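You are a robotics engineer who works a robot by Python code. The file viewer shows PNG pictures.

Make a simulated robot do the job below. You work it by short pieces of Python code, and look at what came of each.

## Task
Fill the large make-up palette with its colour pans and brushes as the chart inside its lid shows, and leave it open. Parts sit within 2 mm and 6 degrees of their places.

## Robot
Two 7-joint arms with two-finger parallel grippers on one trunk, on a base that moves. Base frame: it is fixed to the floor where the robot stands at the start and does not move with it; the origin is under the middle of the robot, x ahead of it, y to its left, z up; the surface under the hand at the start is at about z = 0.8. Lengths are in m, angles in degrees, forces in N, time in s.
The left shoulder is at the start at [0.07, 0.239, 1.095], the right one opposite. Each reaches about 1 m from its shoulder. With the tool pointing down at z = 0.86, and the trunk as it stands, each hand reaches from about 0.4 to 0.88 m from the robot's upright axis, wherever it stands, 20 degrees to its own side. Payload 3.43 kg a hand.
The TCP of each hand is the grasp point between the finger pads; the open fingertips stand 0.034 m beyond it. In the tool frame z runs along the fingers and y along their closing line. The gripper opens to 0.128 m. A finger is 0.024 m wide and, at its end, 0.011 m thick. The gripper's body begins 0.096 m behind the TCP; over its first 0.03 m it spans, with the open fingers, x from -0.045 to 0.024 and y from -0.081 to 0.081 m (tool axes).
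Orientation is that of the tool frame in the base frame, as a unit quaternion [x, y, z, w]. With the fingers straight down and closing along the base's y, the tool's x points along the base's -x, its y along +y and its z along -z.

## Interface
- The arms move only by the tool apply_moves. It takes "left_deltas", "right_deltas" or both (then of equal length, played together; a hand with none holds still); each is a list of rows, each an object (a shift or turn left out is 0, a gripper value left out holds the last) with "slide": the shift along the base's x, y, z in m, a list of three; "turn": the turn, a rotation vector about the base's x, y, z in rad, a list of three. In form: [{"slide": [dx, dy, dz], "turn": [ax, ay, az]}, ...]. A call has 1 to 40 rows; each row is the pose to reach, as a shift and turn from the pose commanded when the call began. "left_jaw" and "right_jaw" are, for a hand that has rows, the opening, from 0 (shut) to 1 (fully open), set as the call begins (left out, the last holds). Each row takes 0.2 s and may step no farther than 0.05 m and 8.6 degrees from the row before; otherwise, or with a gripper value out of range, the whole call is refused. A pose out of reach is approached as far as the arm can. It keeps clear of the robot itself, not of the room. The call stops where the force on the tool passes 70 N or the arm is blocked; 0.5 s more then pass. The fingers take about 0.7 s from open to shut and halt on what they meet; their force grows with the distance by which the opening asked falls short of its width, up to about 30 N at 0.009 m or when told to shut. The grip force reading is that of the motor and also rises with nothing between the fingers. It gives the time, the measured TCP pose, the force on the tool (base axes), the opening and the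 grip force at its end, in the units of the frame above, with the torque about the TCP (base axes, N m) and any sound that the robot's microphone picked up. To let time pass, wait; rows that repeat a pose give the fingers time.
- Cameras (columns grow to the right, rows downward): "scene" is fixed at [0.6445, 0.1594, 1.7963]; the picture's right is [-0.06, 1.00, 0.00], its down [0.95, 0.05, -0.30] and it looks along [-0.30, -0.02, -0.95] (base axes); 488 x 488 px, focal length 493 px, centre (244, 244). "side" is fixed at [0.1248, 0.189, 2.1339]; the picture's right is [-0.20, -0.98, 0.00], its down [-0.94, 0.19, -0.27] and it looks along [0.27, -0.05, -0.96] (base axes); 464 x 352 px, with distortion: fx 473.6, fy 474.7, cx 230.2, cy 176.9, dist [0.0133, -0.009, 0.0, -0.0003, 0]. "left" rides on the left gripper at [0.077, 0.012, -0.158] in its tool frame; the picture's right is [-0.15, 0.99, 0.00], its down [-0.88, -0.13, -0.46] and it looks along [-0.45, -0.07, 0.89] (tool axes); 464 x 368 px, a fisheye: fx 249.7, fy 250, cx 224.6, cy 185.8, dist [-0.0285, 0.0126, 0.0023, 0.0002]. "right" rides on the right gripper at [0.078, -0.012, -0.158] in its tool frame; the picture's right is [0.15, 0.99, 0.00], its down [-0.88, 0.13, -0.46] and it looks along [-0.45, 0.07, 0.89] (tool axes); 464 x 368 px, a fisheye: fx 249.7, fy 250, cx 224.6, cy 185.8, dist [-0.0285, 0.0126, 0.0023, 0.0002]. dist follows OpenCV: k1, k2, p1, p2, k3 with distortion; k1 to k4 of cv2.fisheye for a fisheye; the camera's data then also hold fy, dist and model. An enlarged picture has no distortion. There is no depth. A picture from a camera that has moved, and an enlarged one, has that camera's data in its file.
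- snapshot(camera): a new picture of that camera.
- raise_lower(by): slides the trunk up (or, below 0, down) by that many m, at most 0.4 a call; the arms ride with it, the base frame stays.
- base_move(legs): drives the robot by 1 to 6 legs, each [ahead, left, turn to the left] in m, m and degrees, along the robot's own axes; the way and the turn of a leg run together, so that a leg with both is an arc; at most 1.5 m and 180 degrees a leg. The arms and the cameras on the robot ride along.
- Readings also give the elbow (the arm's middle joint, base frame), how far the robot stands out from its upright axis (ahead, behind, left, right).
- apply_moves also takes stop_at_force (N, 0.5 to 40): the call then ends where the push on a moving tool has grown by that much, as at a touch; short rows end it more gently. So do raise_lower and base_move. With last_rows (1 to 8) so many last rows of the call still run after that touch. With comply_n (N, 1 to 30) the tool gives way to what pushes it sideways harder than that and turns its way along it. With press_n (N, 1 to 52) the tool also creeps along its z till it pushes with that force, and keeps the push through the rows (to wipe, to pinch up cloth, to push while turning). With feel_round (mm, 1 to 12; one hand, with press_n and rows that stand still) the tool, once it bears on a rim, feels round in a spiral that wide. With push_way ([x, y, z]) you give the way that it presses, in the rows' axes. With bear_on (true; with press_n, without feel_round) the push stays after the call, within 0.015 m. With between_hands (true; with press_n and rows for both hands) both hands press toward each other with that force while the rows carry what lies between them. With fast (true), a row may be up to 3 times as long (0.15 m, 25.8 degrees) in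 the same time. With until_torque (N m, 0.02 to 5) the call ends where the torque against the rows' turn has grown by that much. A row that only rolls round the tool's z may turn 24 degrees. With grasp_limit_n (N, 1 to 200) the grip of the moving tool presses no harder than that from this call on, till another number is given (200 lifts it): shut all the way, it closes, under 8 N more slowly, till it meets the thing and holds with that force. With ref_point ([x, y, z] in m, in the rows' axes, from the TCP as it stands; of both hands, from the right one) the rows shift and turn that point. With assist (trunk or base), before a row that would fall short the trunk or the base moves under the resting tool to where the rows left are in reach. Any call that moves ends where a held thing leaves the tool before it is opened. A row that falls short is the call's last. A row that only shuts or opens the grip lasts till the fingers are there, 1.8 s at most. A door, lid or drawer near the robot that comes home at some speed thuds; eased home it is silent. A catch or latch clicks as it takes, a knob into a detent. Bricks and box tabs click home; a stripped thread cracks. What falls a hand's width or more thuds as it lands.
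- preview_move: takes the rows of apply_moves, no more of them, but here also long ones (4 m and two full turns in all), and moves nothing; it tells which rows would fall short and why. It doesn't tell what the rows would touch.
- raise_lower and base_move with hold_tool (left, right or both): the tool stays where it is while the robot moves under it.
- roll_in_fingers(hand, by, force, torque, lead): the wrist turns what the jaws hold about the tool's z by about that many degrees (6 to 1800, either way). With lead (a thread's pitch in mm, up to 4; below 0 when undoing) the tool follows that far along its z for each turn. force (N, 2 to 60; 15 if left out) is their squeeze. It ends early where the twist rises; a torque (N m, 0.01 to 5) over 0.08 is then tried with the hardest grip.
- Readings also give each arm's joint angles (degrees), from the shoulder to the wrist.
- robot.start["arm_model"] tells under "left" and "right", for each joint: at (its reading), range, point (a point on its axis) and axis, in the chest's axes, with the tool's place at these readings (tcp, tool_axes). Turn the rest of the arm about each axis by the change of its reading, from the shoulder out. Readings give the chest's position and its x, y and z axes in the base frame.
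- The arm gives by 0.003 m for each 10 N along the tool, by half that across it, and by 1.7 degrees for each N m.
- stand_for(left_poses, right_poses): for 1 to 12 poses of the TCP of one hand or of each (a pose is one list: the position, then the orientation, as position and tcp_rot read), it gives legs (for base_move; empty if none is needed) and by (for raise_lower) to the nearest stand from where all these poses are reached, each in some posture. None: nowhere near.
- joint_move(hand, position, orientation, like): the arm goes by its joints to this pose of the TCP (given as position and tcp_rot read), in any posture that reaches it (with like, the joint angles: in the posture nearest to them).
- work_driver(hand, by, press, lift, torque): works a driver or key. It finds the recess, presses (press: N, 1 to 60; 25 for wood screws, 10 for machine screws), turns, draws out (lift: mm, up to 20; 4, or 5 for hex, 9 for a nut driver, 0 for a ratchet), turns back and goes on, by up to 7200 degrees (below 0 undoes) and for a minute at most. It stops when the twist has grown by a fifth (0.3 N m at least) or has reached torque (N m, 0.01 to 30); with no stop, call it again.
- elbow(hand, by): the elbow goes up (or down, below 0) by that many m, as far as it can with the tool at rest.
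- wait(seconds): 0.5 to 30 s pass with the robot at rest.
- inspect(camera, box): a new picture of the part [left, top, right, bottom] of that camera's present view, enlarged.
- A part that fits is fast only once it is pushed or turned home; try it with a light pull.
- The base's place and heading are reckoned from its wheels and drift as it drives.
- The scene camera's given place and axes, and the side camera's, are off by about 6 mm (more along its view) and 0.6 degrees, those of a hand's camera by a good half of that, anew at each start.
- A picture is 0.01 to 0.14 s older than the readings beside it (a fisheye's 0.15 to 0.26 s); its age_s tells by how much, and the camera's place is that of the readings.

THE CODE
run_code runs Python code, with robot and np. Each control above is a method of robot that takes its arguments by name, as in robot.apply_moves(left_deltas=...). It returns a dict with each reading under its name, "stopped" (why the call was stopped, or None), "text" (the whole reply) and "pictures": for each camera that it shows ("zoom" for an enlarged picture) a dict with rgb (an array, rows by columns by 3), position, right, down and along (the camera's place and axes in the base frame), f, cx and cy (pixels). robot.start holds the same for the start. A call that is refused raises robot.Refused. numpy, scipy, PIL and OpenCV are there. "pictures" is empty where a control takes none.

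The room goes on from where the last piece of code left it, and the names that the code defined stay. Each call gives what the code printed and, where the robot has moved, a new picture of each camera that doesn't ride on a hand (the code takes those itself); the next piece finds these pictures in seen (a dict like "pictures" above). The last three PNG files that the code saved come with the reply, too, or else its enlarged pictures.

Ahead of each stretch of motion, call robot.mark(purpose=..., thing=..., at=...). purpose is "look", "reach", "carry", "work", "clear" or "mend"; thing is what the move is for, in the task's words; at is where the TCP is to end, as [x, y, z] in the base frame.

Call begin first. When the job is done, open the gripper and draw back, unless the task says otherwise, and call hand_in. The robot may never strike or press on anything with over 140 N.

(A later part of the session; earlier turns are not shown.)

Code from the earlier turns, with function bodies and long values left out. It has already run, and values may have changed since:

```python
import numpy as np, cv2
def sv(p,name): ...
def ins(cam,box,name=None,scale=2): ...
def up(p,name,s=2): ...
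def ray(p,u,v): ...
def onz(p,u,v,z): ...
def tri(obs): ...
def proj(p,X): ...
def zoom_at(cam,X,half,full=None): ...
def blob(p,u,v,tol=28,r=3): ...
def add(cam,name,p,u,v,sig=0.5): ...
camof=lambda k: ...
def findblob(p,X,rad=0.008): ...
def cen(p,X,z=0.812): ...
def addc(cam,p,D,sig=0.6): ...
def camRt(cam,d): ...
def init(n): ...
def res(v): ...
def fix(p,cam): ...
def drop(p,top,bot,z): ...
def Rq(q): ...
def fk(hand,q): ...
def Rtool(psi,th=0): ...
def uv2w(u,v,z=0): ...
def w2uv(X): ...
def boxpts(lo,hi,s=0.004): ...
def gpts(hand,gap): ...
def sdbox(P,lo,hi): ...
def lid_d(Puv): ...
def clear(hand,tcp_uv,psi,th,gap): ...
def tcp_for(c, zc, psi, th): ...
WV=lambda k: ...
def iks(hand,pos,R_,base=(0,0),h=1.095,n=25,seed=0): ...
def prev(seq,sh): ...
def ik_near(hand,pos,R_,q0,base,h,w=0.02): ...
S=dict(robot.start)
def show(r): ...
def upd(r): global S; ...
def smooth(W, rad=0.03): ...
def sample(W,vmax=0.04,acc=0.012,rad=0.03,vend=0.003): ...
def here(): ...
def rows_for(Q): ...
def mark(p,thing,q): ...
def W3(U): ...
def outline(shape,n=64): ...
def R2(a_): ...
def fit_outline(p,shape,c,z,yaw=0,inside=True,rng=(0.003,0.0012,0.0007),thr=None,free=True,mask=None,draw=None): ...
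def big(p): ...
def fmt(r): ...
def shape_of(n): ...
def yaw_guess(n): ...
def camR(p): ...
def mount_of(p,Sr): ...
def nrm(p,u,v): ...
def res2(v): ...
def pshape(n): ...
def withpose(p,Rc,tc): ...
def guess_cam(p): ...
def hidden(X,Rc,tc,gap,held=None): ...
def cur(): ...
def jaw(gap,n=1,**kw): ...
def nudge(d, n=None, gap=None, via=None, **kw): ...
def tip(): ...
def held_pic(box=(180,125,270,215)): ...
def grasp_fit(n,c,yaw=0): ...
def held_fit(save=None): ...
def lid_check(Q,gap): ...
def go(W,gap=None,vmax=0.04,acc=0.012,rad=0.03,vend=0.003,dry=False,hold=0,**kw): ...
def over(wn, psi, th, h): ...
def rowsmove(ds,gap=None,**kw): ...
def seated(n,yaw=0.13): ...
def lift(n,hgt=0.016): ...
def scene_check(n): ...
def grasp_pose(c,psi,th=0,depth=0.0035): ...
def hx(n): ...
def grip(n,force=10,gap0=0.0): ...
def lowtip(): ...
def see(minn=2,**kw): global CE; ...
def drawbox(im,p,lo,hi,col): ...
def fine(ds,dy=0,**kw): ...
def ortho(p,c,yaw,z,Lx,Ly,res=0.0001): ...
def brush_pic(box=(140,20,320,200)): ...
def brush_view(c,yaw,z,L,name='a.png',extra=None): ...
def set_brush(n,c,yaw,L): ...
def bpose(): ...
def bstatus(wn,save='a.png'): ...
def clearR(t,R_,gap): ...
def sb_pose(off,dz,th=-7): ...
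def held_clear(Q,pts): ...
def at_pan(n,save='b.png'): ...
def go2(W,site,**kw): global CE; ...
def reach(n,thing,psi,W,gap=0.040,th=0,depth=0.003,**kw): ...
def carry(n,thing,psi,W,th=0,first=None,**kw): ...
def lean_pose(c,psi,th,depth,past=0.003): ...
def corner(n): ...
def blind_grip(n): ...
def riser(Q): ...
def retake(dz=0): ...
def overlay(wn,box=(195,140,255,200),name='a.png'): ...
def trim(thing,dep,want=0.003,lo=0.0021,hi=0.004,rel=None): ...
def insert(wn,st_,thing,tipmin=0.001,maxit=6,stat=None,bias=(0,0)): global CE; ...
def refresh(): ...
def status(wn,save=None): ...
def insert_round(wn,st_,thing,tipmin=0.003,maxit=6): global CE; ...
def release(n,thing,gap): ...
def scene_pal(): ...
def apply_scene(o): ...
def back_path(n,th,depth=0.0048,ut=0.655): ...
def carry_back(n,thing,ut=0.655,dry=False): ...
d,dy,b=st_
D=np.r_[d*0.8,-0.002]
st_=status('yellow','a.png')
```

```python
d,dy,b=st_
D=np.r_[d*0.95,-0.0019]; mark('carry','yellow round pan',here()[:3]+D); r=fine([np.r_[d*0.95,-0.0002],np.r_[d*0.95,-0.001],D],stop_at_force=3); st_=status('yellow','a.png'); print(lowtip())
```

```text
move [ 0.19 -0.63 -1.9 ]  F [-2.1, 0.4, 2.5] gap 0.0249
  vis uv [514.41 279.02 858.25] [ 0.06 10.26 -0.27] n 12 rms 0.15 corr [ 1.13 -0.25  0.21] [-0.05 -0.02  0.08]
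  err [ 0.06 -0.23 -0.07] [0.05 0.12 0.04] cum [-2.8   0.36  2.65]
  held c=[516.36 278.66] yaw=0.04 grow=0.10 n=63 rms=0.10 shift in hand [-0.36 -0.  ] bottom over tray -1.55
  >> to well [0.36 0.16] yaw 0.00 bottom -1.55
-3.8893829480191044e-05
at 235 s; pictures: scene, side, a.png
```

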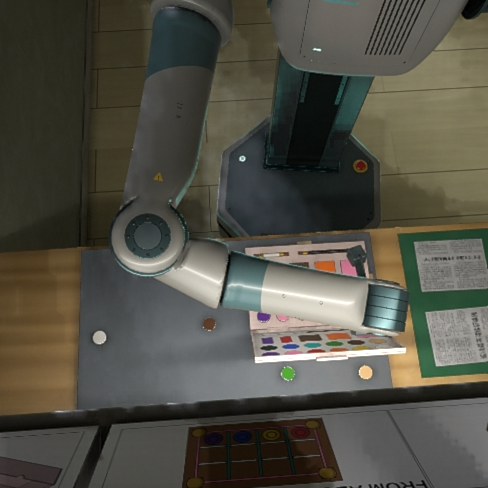

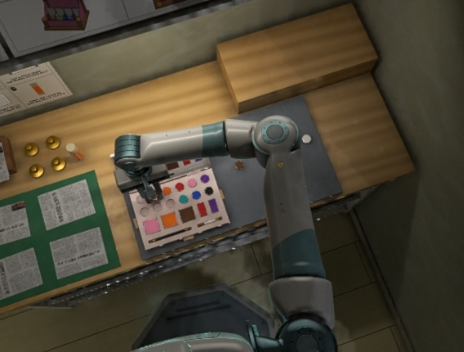

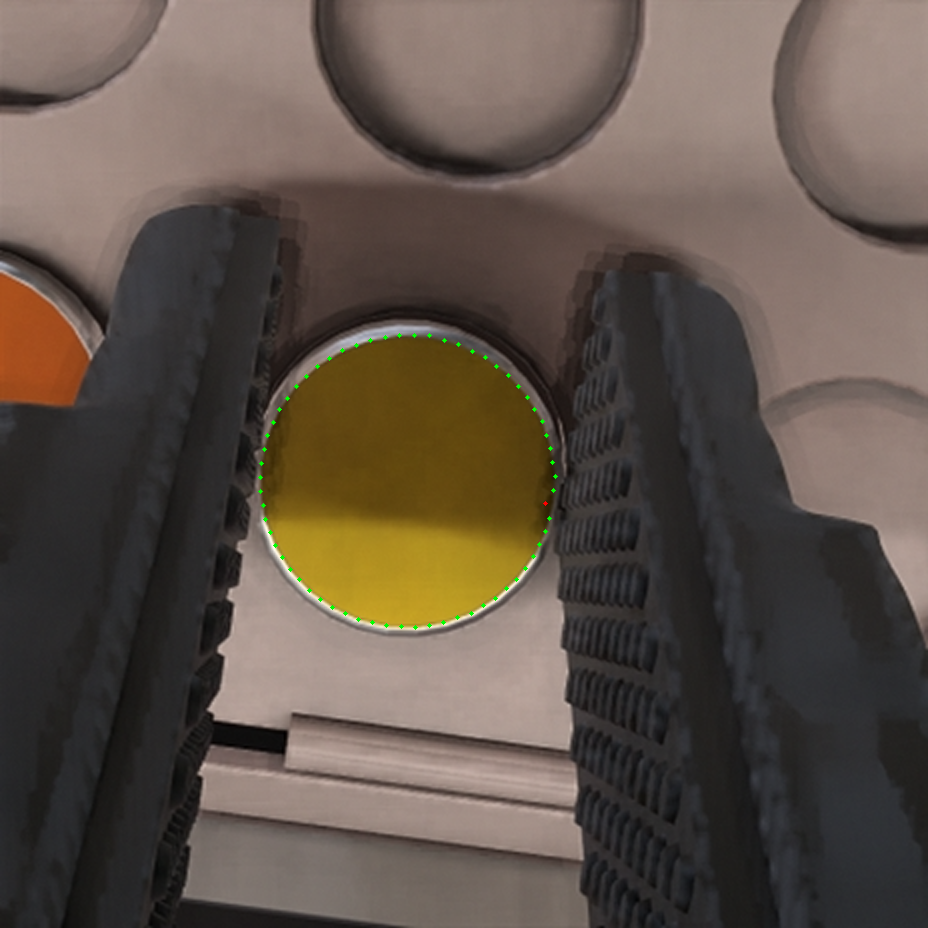

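```python
D=np.array([-0.0012,0.0001,0.0003]); mark('carry','yellow round pan',here()[:3]+D); r=fine([D*[0.5,1,1],D,D]); st_=status('yellow','a.png'); print(lowtip()); overlay('yellow',name='b.png')
```

```text
move [-1.2  0.1  0.3]  F [-0.6, 2.5, -0.8] gap 0.0249
  vis uv [514.28 278.79 857.59] [ 0.07 10.26 -0.21] n 12 rms 0.17 corr [-0.44  0.99 -0.02] [-0.02 -0.01 -0.05]
  err [ 1.07 -0.33 -0.96] [ 0.06  0.   -0.01] cum [-1.73  0.03  1.69]
  held c=[516.02 278.5 ] yaw=0.05 grow=0.16 n=62 rms=0.12 shift in hand [-0.59  0.04] bottom over tray -2.21
  >> to well [0.7  0.31] yaw 0.00 bottom -2.21
-0.0006999302890356995
at 236 s; pictures: scene, side, a.png, b.png
```

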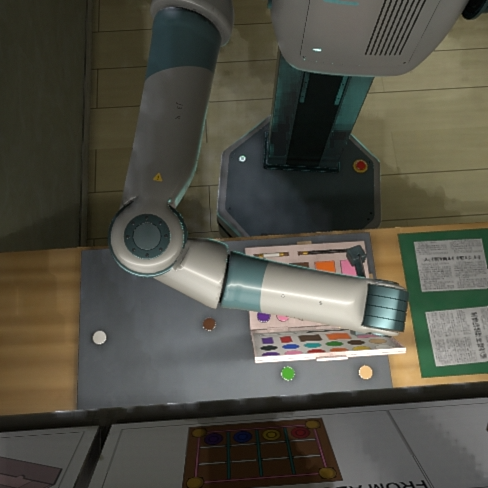

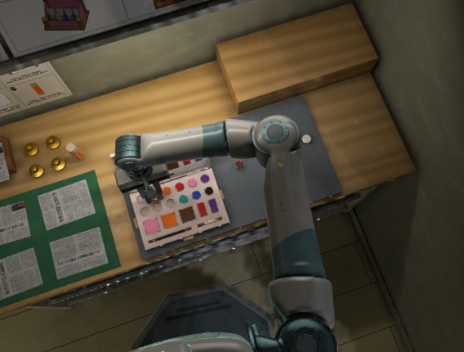

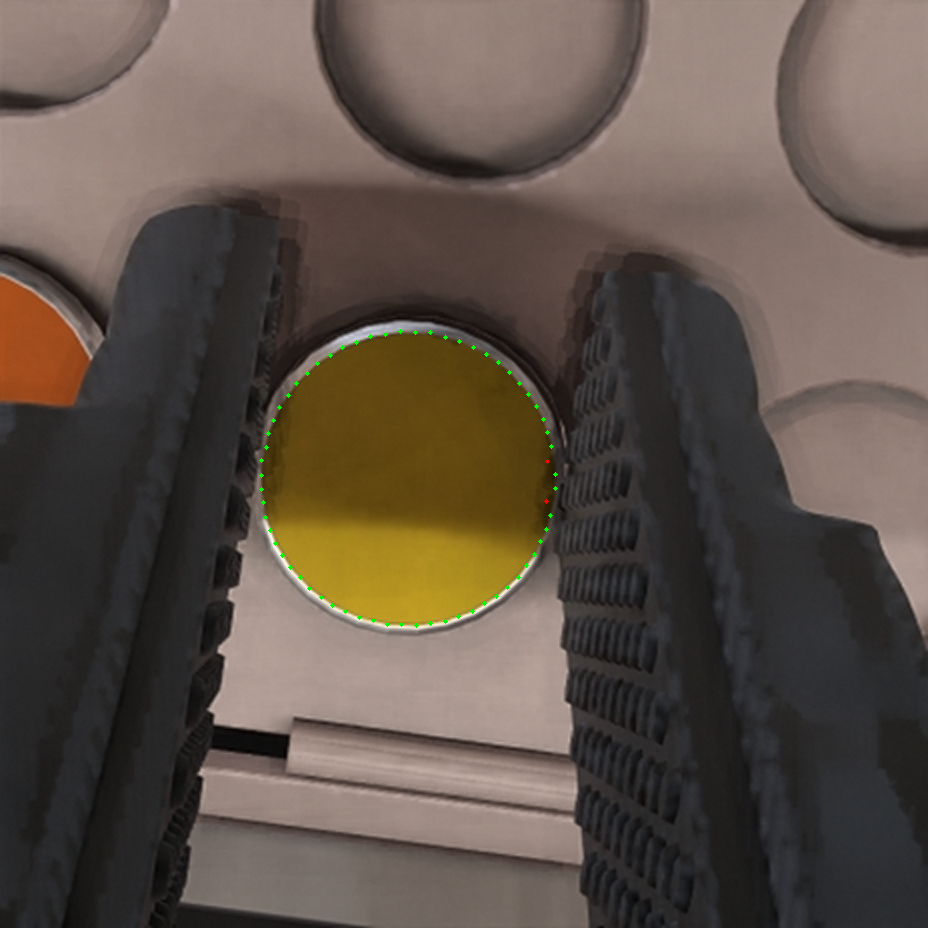

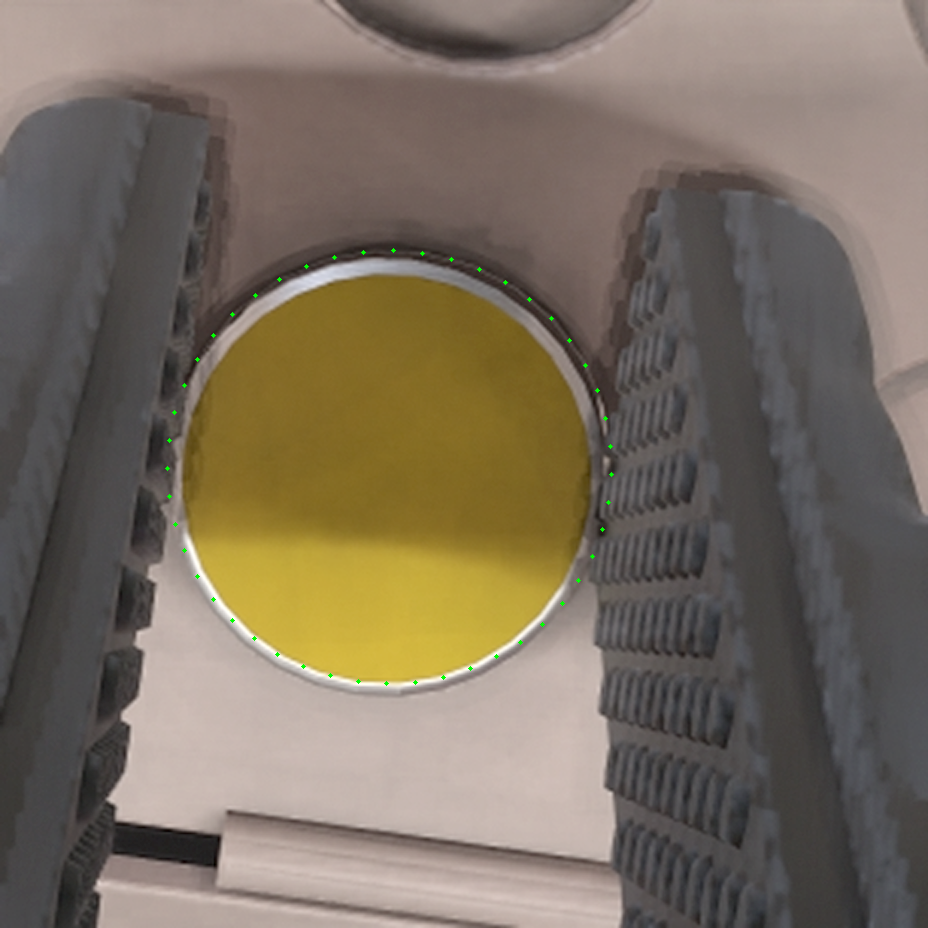

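```python
D=np.array([-0.0006,0.0001,0.0]); mark('carry','yellow round pan',here()[:3]+D); r=fine([D,D,D]); st_=status('yellow','a.png'); print(lowtip()); overlay('yellow',name='b.png')
```

```text
move [-0.6  0.1  0. ]  F [1.0, 1.8, -0.7] gap 0.0249
  vis uv [513.85 278.77 857.58] [ 0.06 10.21 -0.17] n 12 rms 0.15 corr [ 1.21 -0.56 -1.28] [-0.01 -0.01 -0.02]
  err [ 0.17 -0.12 -0.02] [ 0.05 -0.04 -0.02] cum [-1.56 -0.09  1.67]
  held c=[515.62 278.49] yaw=0.06 grow=0.15 n=61 rms=0.12 shift in hand [-0.58  0.03] bottom over tray -2.22
  >> to well [1.11 0.33] yaw 0.00 bottom -2.22
-0.0007119776648762954
at 236 s; pictures: scene, side, a.png, b.png
```

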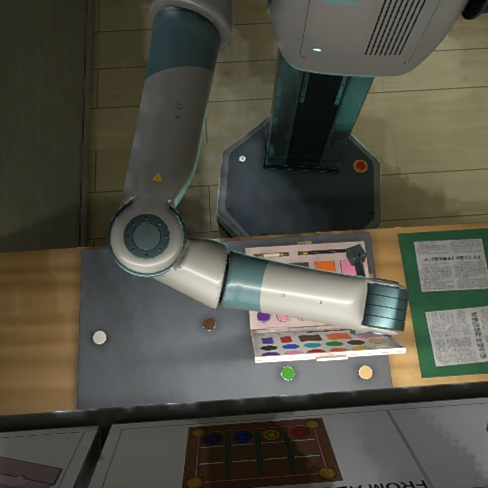

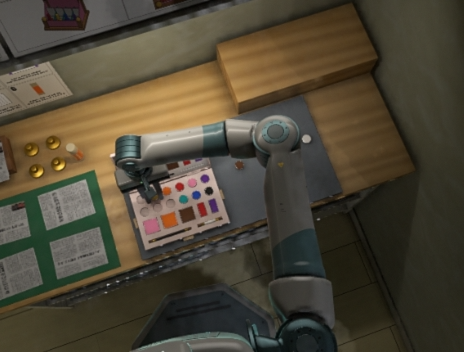

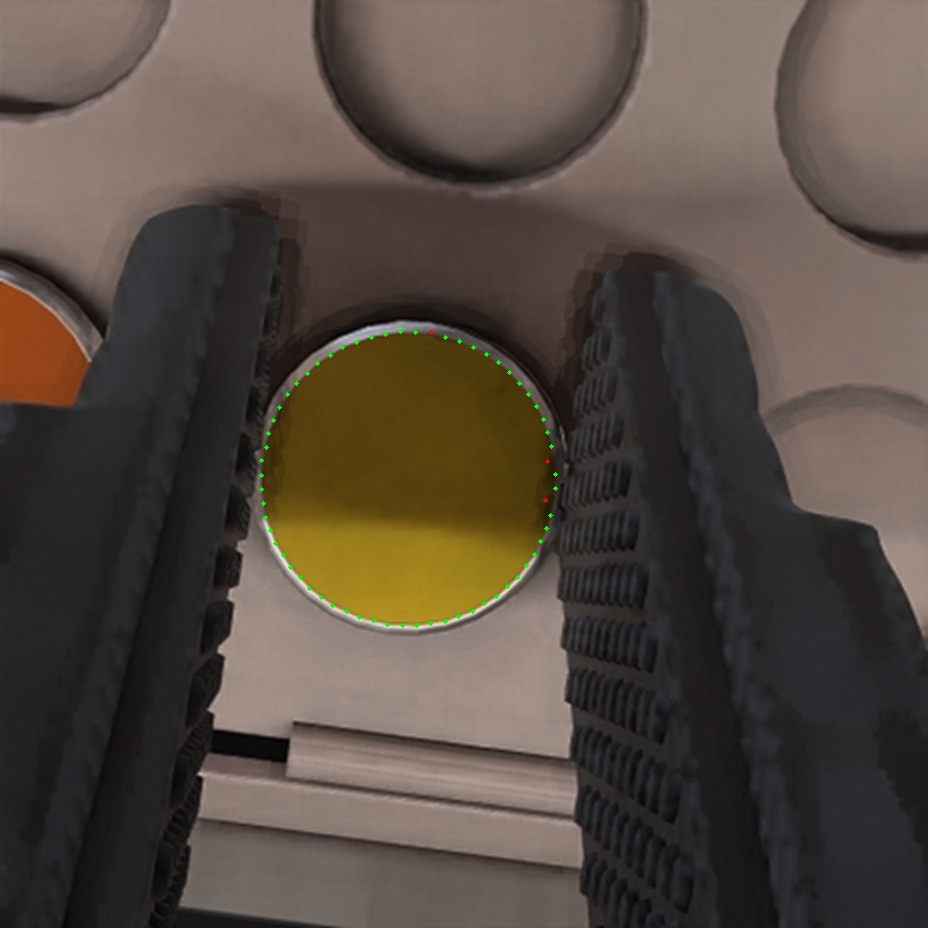

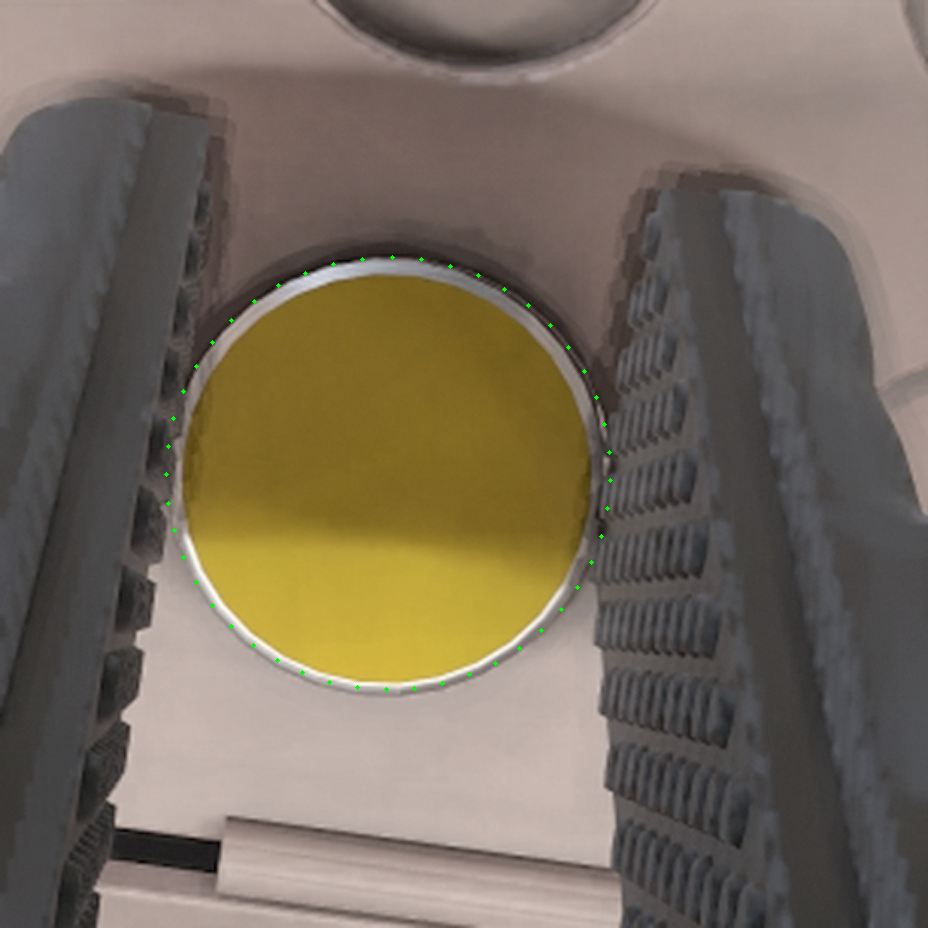

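```python
r=release('yellow','yellow round pan',0.0280)
```

```text
t=237.0 stop: None pos [0.475  0.3467 0.8585] uv [515.4 283.1 858.5] psi,th,roll [ 0.13 10.13 -0.14] F [-0.2, 0.6, -1.0] gap 0.028 0.1 
   q [79.7, 11.7, -96.8, 95.1, 88.8, -84.5, 76.2] elb [0.4497, 0.0224, 1.1424] chest [-0.0347, 0.318, 1.224] []
  vis uv [513.69 278.71 857.65] [ 0.1  10.2  -0.21] n 12 rms 0.15 corr [ 0.71 -0.32 -1.09] [-0.05 -0.04 -0.  ]
  err [-0.17 -0.06  0.07] [-0.04 -0.02  0.05] cum [-1.72 -0.15  1.74]
  refreshed s_red [-0.33 -0.3 ]
  seated yellow c=[516.58 278.57] yaw=0.15 grow=-0.06 n=63 rms=0.04 off [-0.15 -0.25]
at 237 s; pictures: scene, side, a.png
```

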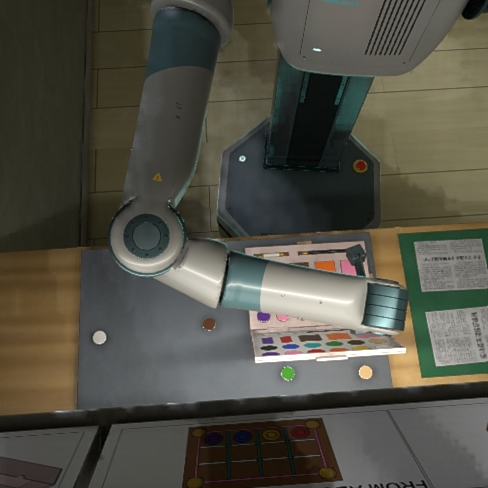

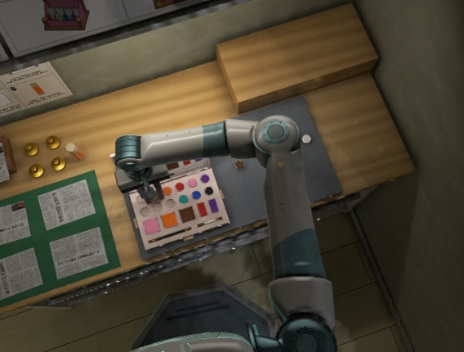

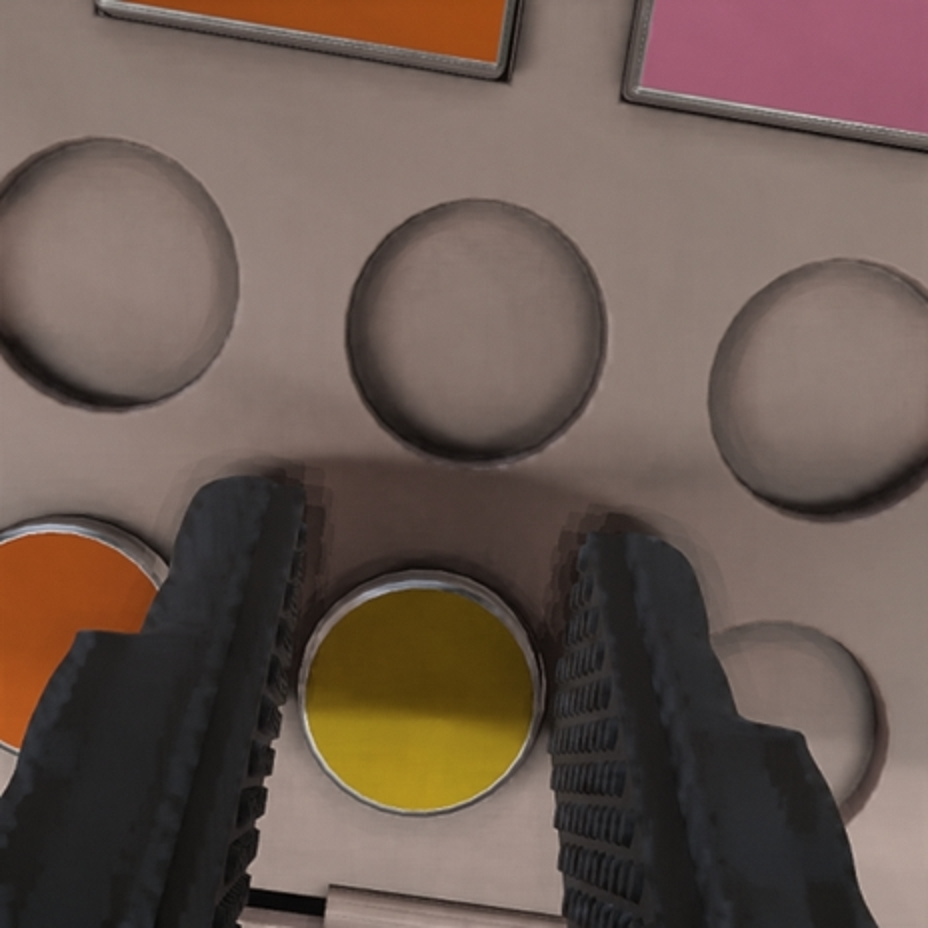

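```python
lift('yellow round pan')
r,rel,dep=reach('white','white round pan',0,[[0.49,0.02,0.897,0,0]],gap=0.040,th=0,depth=0.003)
```

```text
t=238.2 stop: None pos [0.4739 0.3464 0.873 ] uv [514.3 283.  873. ] psi,th,roll [ 0.13 10.13 -0.14] F [-0.1, -0.3, 1.2] gap 0.028 0.1 
   q [81.9, 11.9, -96.9, 96.1, 90.9, -84.7, 76.9] elb [0.4544, 0.0216, 1.1585] chest [-0.0351, 0.3171, 1.2205] []
  scene white (array([-0.06, -0.11]), 52)
  rows 18 lid clearance [27.5 23.2]
t=242.7 stop: None pos [ 0.5577 -0.1196  0.8492] uv [ 537.8 -189.9  849.2] psi,th,roll [ 0.11 -0.13  0.22] F [-0.2, 0.5, 0.5] gap 0.0399 0.0 
   q [81.4, 60.0, -98.7, 93.6, 84.6, -73.8, 27.4] elb [0.2717, -0.2772, 1.1853] chest [-0.0348, 0.3165, 1.2231] []
  vis uv [ 535.92 -195.31  849.35] [ 0.02 -0.05  0.26] n 2 rms 0.00 corr [-1.58 -0.34 -0.22] [-0.    0.    0.04]
  err [-1.02 -0.8  -1.15] [ 0.26 -0.01  0.03] cum [-4.02 -2.3   1.05]
  pan c=[ 536.97 -194.45] yaw=-0.04 grow=0.04 n=63 rms=0.09 rel tip [1.02 0.71] depth 4.16
at 243 s; pictures: scene, side, b.png
```

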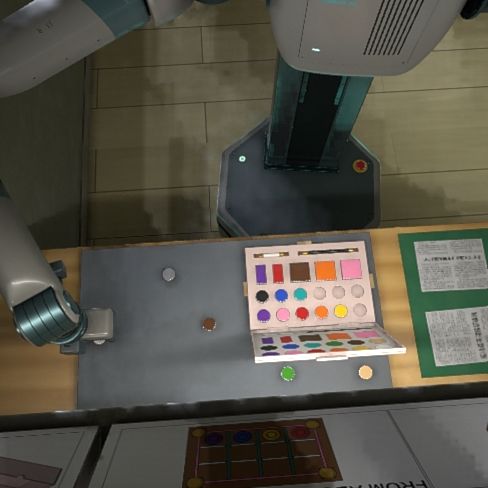

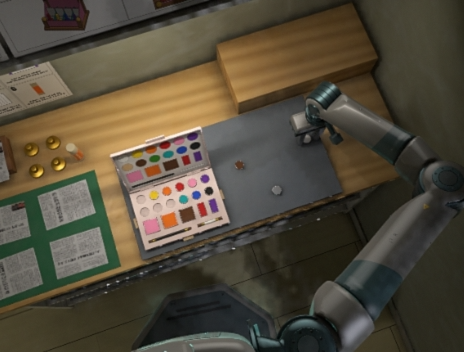

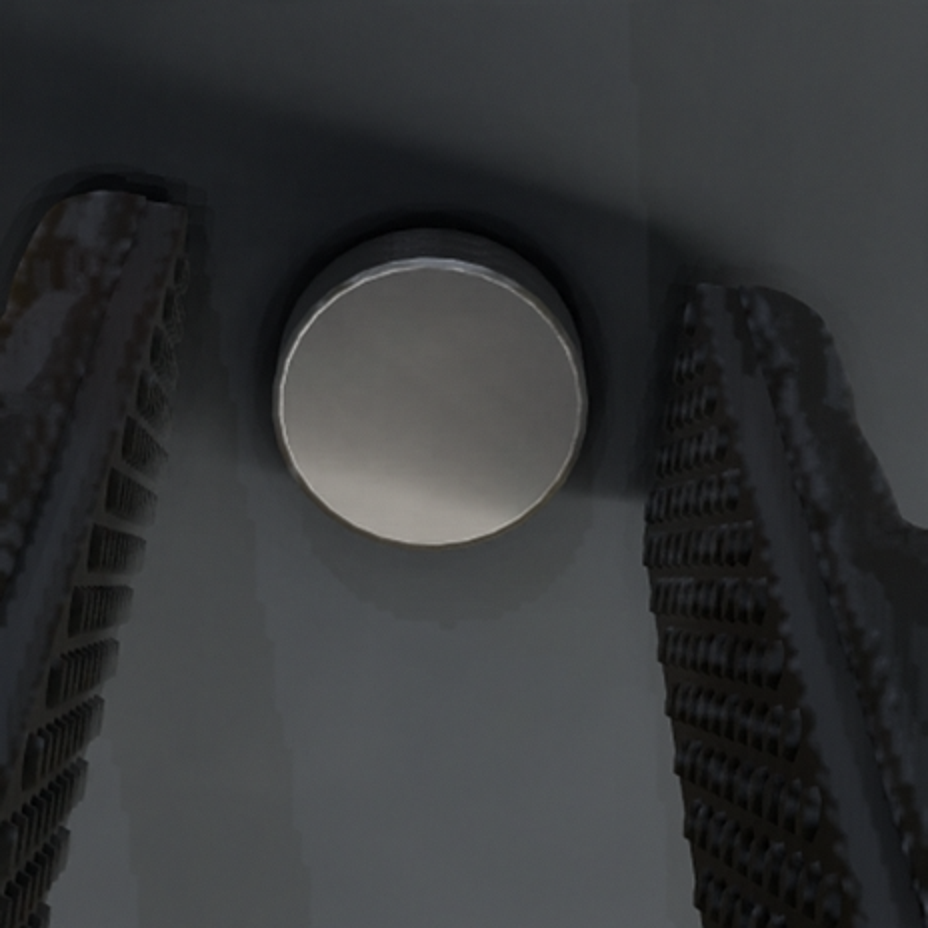

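```python
grip('white',force=16)
st_=carry('white','white round pan',0,[[0.50,0.0,0.895,0,0]]); print(lowtip())
```

```text
t=244.0 stop: None pos [ 0.5585 -0.1171  0.8497] uv [ 539.  -187.5  849.7] psi,th,roll [-0.    0.21  0.24] F [0.1, 0.6, 0.1] gap 0.0249 13.4 
   q [81.4, 59.8, -98.7, 93.4, 84.7, -74.0, 27.4] elb [0.2713, -0.2787, 1.1845] chest [-0.0348, 0.3166, 1.2231] []
  vis uv [ 536.71 -193.2   849.08] [0.04 0.1  0.27] n 1 rms 0.00 corr [-1.65 -0.95 -1.49] [-0.01  0.    0.03]
  held c=[ 537.28 -195.25] yaw=-0.01 grow=0.08 n=52 rms=0.09 tool [-1.33 -0.07 29.85] dyaw -0.03
  rows 20 lid clearance [16.7 36. ]
t=248.2 stop: None pos [0.473  0.3836 0.8623] uv [518.2 320.  862.3] psi,th,roll [-0.01 -0.11 -0.12] F [-1.2, -0.3, 2.3] gap 0.0249 13.8 
   q [80.6, 8.3, -97.9, 99.8, 78.8, -82.6, 85.7] elb [0.456, 0.0472, 1.1485] chest [-0.0347, 0.3186, 1.2242] []
  vis uv [516.21 315.46 861.19] [-0.05 -0.1  -0.23] n 12 rms 0.13 corr [-0.77  0.82 -0.56] [-0.04 -0.02 -0.03]
  err [ 0.73 -1.47 -1.56] [-0.21 -0.13 -0.05] cum [-1.57 -1.27  1.14]
  held c=[517.62 315.27] yaw=-0.08 grow=0.12 n=60 rms=0.10 shift in hand [0.03 0.01] bottom over tray 0.64
  >> to well [-0.82  1.58] yaw 0.00 bottom 0.64
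0.0044648975956650405
at 248 s; pictures: scene, side, a.png
```

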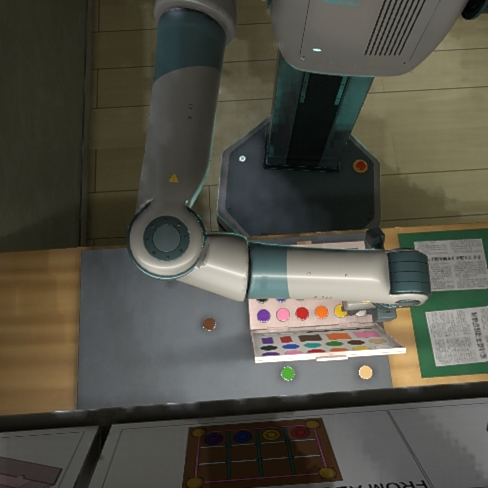

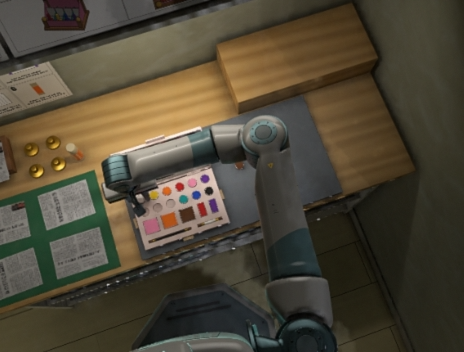

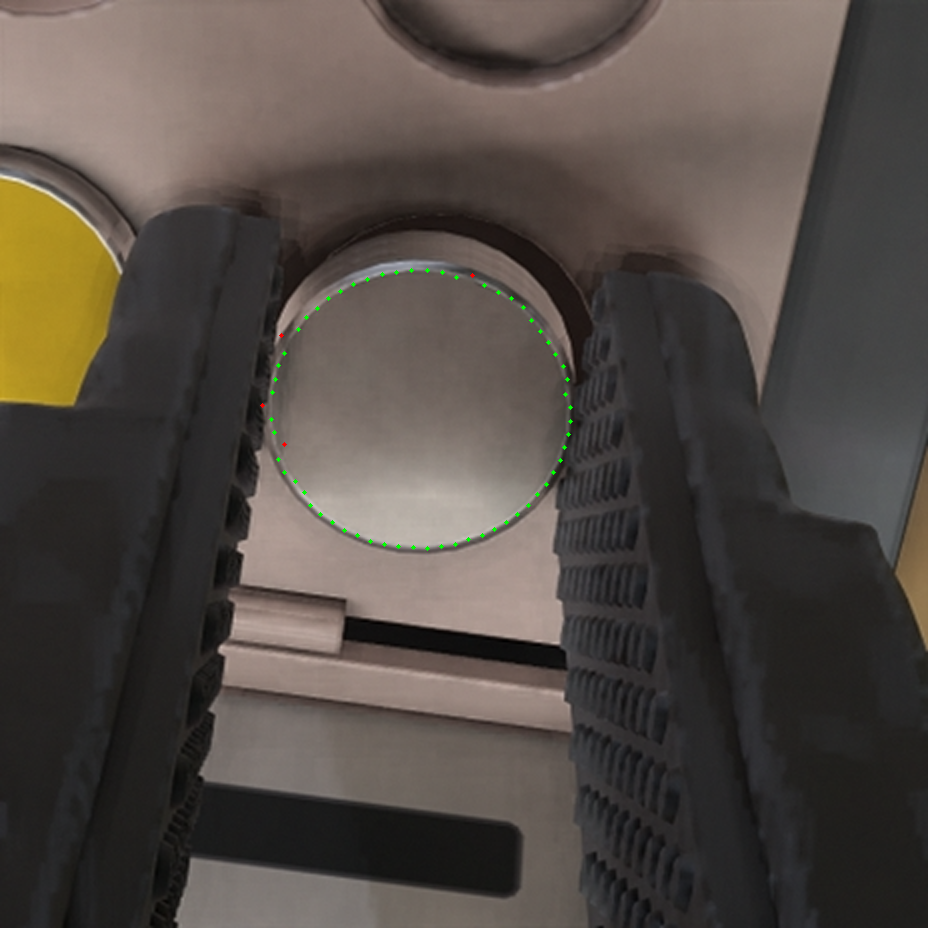

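```python
ok=insert_round('white',st_,'white round pan',tipmin=0.0012,maxit=3); print(ok); held_fit('a.png')
```

```text
move [-0.63  1.21  0.  ]  F [0.2, 0.1, -1.2] gap 0.0249
  vis uv [515.08 317.16 860.93] [-0.07 -0.12 -0.23] n 12 rms 0.15 corr [ 0.53  0.98 -0.11] [-0.11 -0.05 -0.13]
  err [-0.49  0.49 -0.26] [ 0.01 -0.02 -0.02] cum [-2.06 -0.78  0.88]
  held c=[516.53 316.93] yaw=-0.09 grow=0.13 n=57 rms=0.09 shift in hand [ 0.05 -0.04] bottom over tray 0.38
  >> to well [ 0.27 -0.08] yaw 0.00 bottom 0.38
  move [ 0.16 -0.05 -4.  ]  F [0.5, -0.9, 0.3] gap 0.0249
  vis uv [515.25 317.27 858.26] [-0.06  0.04 -0.22] n 12 rms 0.14 corr [ 0.51 -1.02  0.38] [-0.11 -0.08 -0.05]
  err [0.01 0.16 1.34] [-0.01  0.17  0.01] cum [-2.05 -0.62  2.22]
  held c=[516.62 317.03] yaw=-0.13 grow=0.10 n=58 rms=0.10 shift in hand [ 0.06 -0.05] bottom over tray -2.29
  >> to well [ 0.18 -0.18] yaw 0.00 bottom -2.29
  IN, bottom -2.29 tip 1.55
True
  held c=[516.61 317.06] yaw=-0.07 grow=0.11 n=61 rms=0.10 shift in hand [ 0.05 -0.02] bottom over tray -2.29
at 252 s; pictures: scene, side, a.png
```

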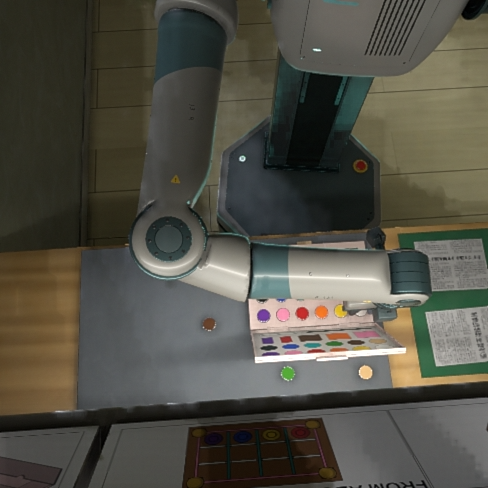

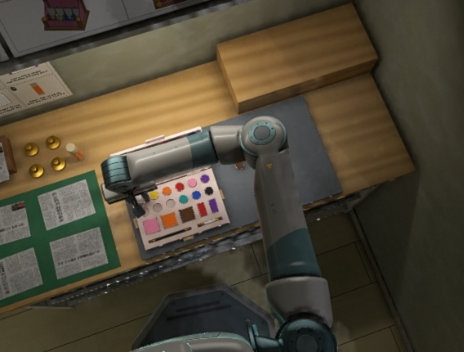

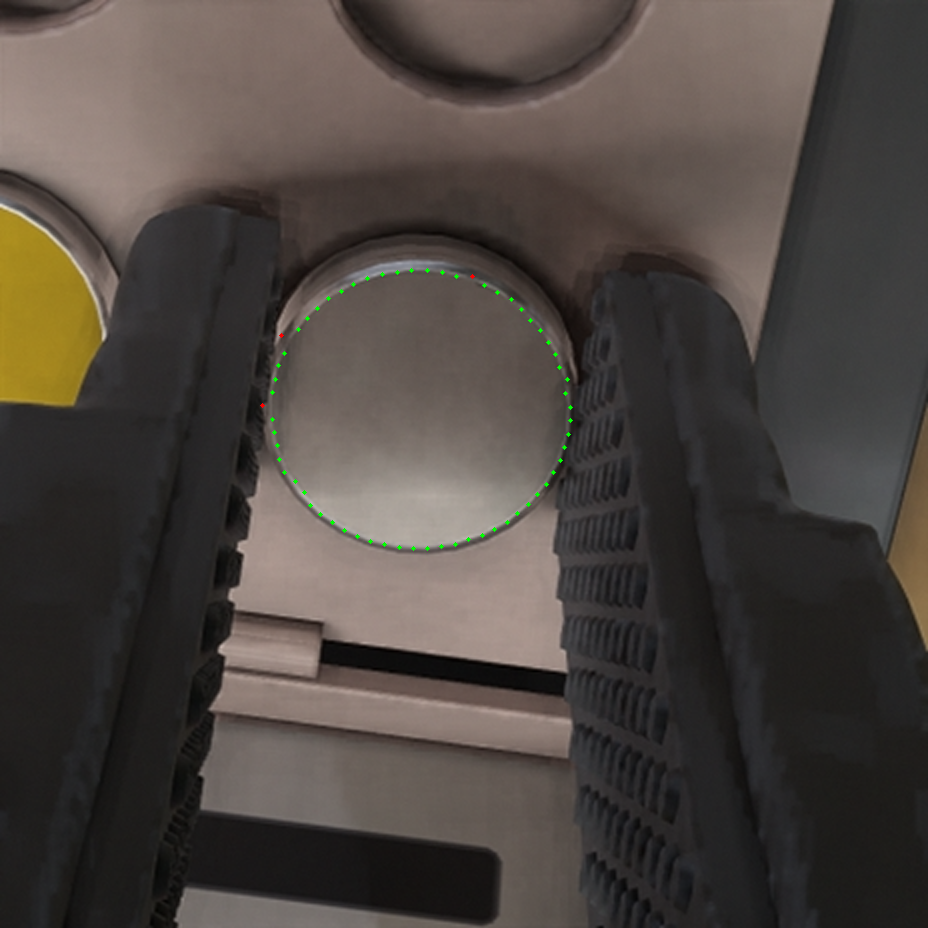

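```python
r=release('white','white round pan',0.0280)
if r['n']>45 and abs(r['grow'])<0.0002: lift('white round pan')
W,e=back_path('green',15,depth=0.0042,ut=0.650); W[2][1]=0.003; print(np.round(W,4))
Q,t=go(W,gap=0.04,rad=0.028,vend=0.0008,dry=True); print(t,riser(Q))
```

```text
t=252.6 stop: None pos [0.4718 0.3855 0.8572] uv [517.2 322.  857.2] psi,th,roll [-0.46  0.01 -0.11] F [0.6, -0.3, 0.4] gap 0.0275 0.0 
   q [80.1, 8.0, -98.0, 99.5, 78.5, -82.6, 86.2] elb [0.452, 0.0499, 1.1482] chest [-0.0346, 0.3188, 1.2241] []
  vis uv [515.41 317.19 856.88] [-0.49 -0.02 -0.23] n 12 rms 0.16 corr [-0.28  0.37 -0.78] [-0.05 -0.03 -0.02]
  err [ 0.16 -0.07 -1.39] [-0.01 -0.06 -0.43] cum [-1.89 -0.69  0.83]
  seated white c=[516.85 317.35] yaw=0.14 grow=0.07 n=56 rms=0.09 off [0.05 0.5 ]
t=253.7 stop: None pos [0.4722 0.3868 0.8731] uv [517.8 323.3 873.1] psi,th,roll [-0.46  0.01 -0.11] F [-0.4, 0.0, 0.2] gap 0.0275 0.1 
   q [81.3, 8.1, -96.9, 100.0, 79.8, -83.6, 86.2] elb [0.4554, 0.0504, 1.1545] chest [-0.0345, 0.3187, 1.2241] []
[[ 0.5154  0.3092  0.892   0.     -0.0187]
 [ 0.485   0.02    0.897   0.      3.    ]
 [ 0.58    0.003   0.897   0.     15.    ]
 [ 0.65    0.04    0.893   0.     15.    ]
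 [ 0.6395  0.1648  0.893   0.     15.    ]
 [ 0.6283  0.1648  0.8512  0.     15.    ]]
  rows 20 lid clearance [20.6 17.6]
every row is in reach 49
at 254 s; pictures: scene, side, a.png
```

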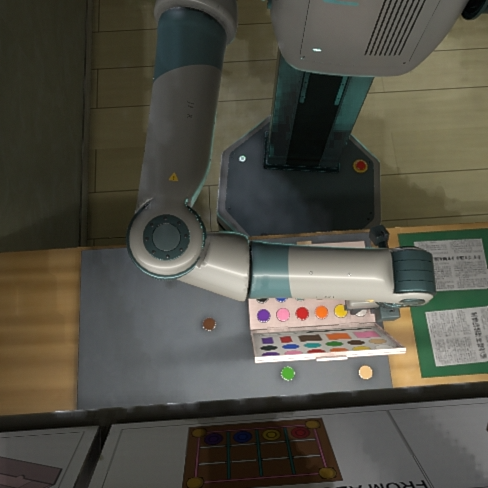

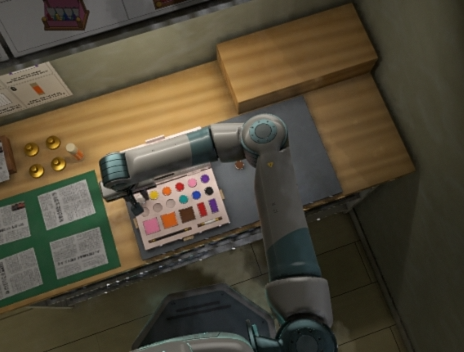

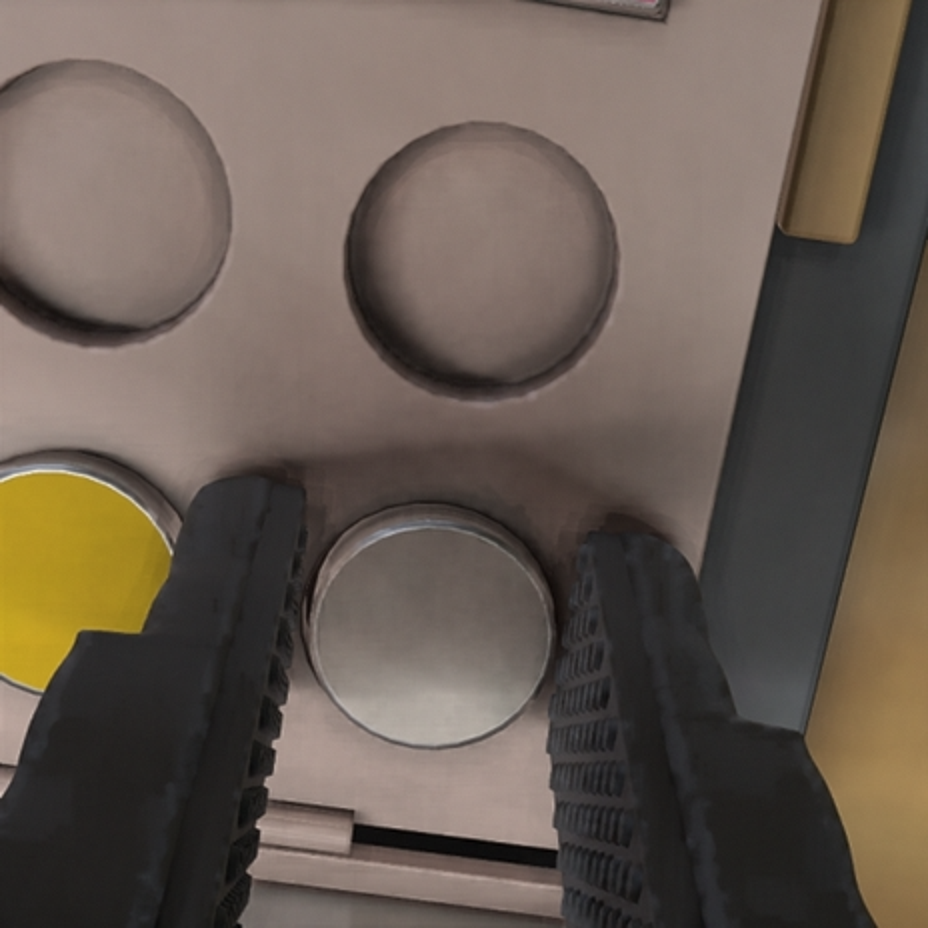

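```python
see(skip=('s_white',)); refresh(); q,r=seated('white'); up(q,'a.png'); scene_check('green')
```

```text
vis uv [516.89 317.33 871.67] [-0.46 -0.04 -0.26] n 12 rms 0.15 corr [-0.21 -0.57 -2.61] [-0.04 -0.03  0.07]
  err [ 1.48  0.13 -1.2 ] [-0.03 -0.02  0.03] cum [-0.41 -0.56 -0.37]
  seated white c=[516.86 317.38] yaw=0.08 grow=0.13 n=61 rms=0.12 off [0.06 0.53]
  scene green (array([-0.05, -0.27]), 64)
at 254 s; pictures: a.png
```

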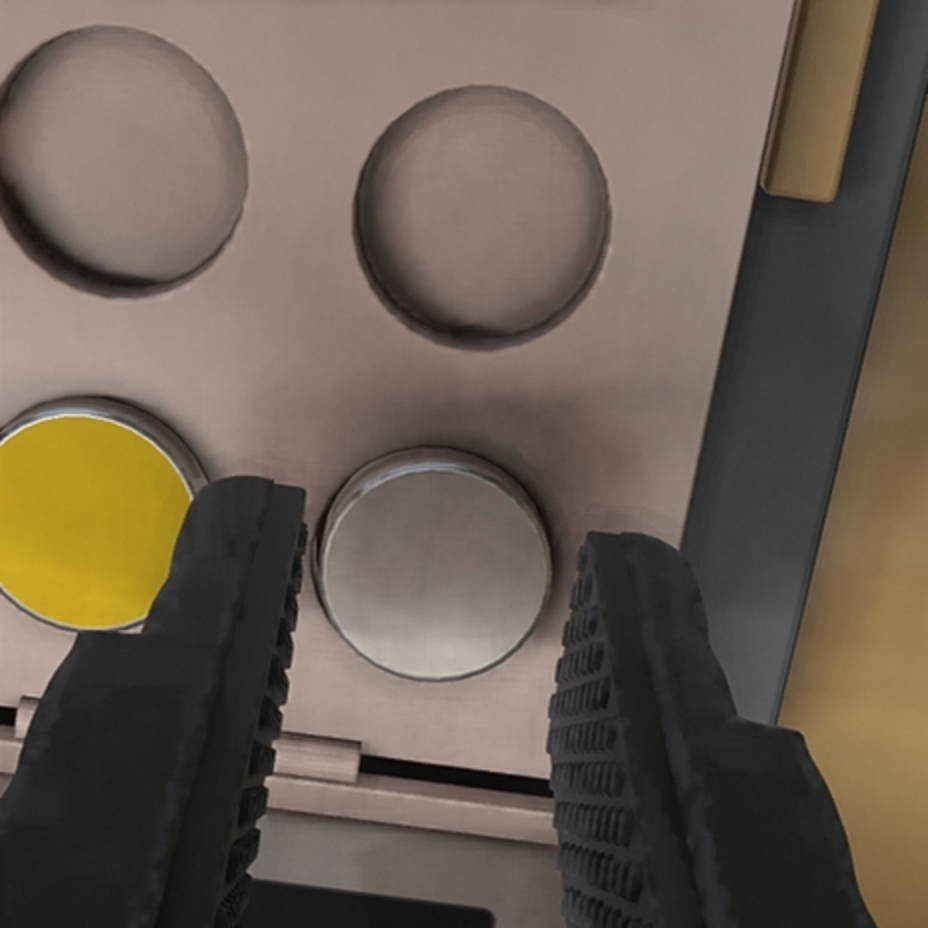

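```python
W,e=back_path('green',15,depth=0.0045,ut=0.650); W[2][1]=0.003
mark('reach','green round pan',e); r=go2(W,'back',gap=0.04,rad=0.028,vend=0.0008)
locate=locate_w; see(); corner('green'); up(held_pic(),'b.png')
```

```text
rows 20 lid clearance [18.4 20.4]
t=257.9 stop: None pos [0.6023 0.2479 0.8499] uv [629.  168.9 849.9] psi,th,roll [ 0.22 14.96  0.3 ] F [0.2, -0.3, 0.2] gap 0.0395 0.1 
   q [81.0, 14.8, -97.0, 69.5, 96.2, -88.0, 47.0] elb [0.4492, -0.0006, 1.1509] chest [-0.0342, 0.3188, 1.2215] []
  vis uv [627.73 163.59 852.42] [ 0.14 15.04  0.15] n 10 rms 0.14 corr [-1.78 -0.43  3.48] [-0.01 -0.01  0.07]
  err [-0.58 -1.22  1.48] [0.14 0.06 0.1 ] cum [-2.98 -1.72  4.08]
  low corner past centre [ 2.39 -1.13] depth 3.03
at 258 s; pictures: scene, side, b.png
```

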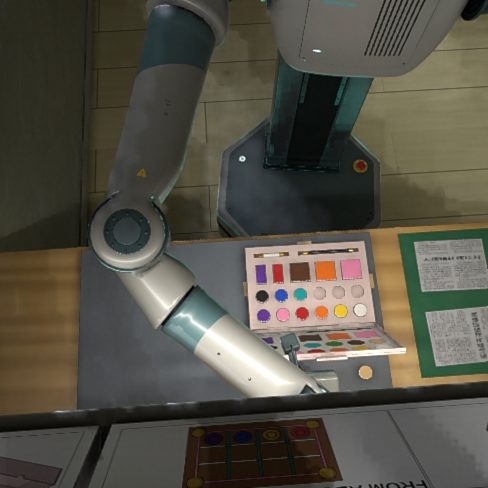

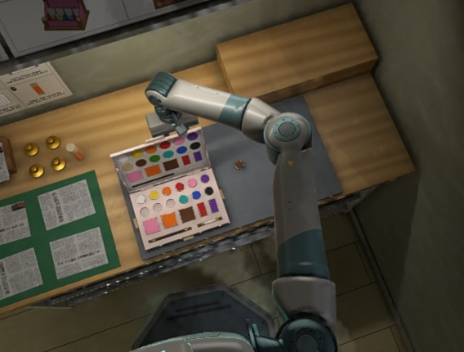

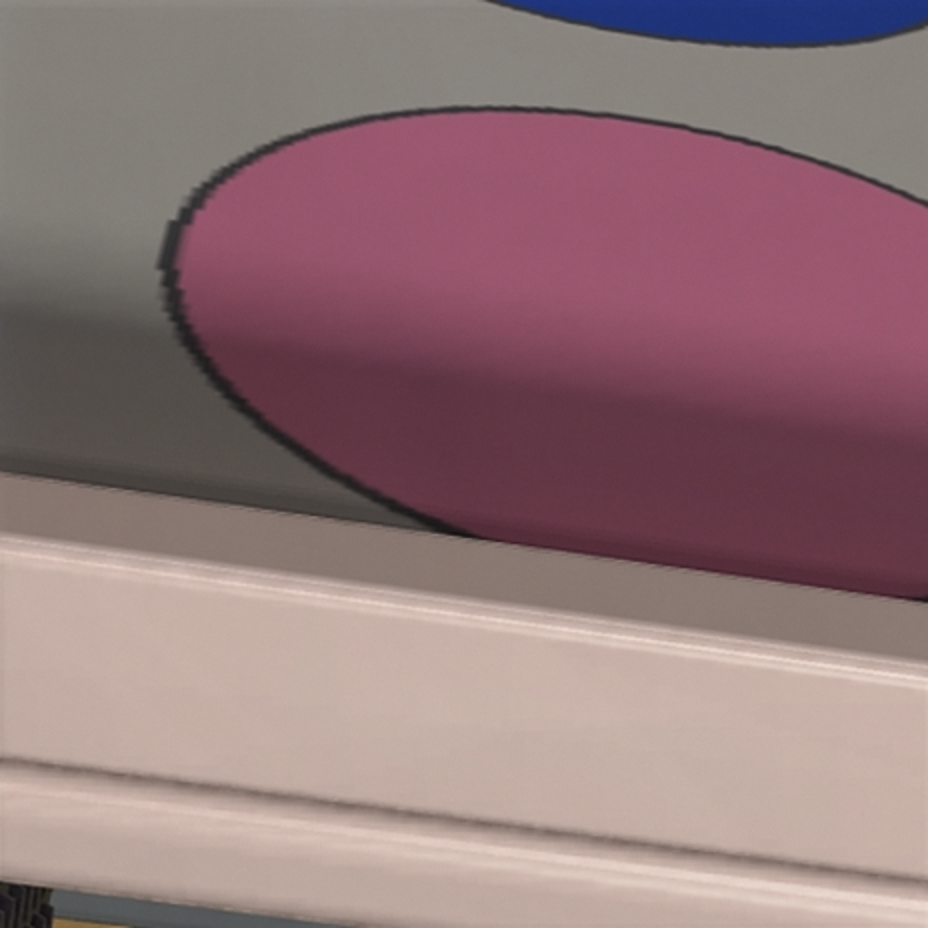

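```python
D_=np.array([0.0005,0.0003,-0.0007]); mark('reach','green round pan',here()[:3]+D_)
fine([D_]*5,right_jaw=0.0,grasp_limit_n=10); print(S['right_finger_gap'],S.get('right_grip_force'))
see(held=hx('green'),skip=('p_green',)); corner('green')
```

```text
  move [ 0.5  0.3 -0.7]  F [-1.2, 0.4, -0.4] gap 0.0252
0.0252 None
  vis uv [628.45 165.09 848.77] [ 0.05 14.84 -0.07] n 10 rms 0.16 corr [ 0.8   0.13 -1.41] [-0.03 -0.02 -0.02]
  err [ 0.22  1.2  -2.95] [-0.18 -0.23 -0.03] cum [-2.77 -0.52  1.13]
  low corner past centre [3.24 0.24] depth 6.67
at 261 s; pictures: scene, side, 1102_zoom.png, 1103_zoom.png, 1104_zoom.png
```

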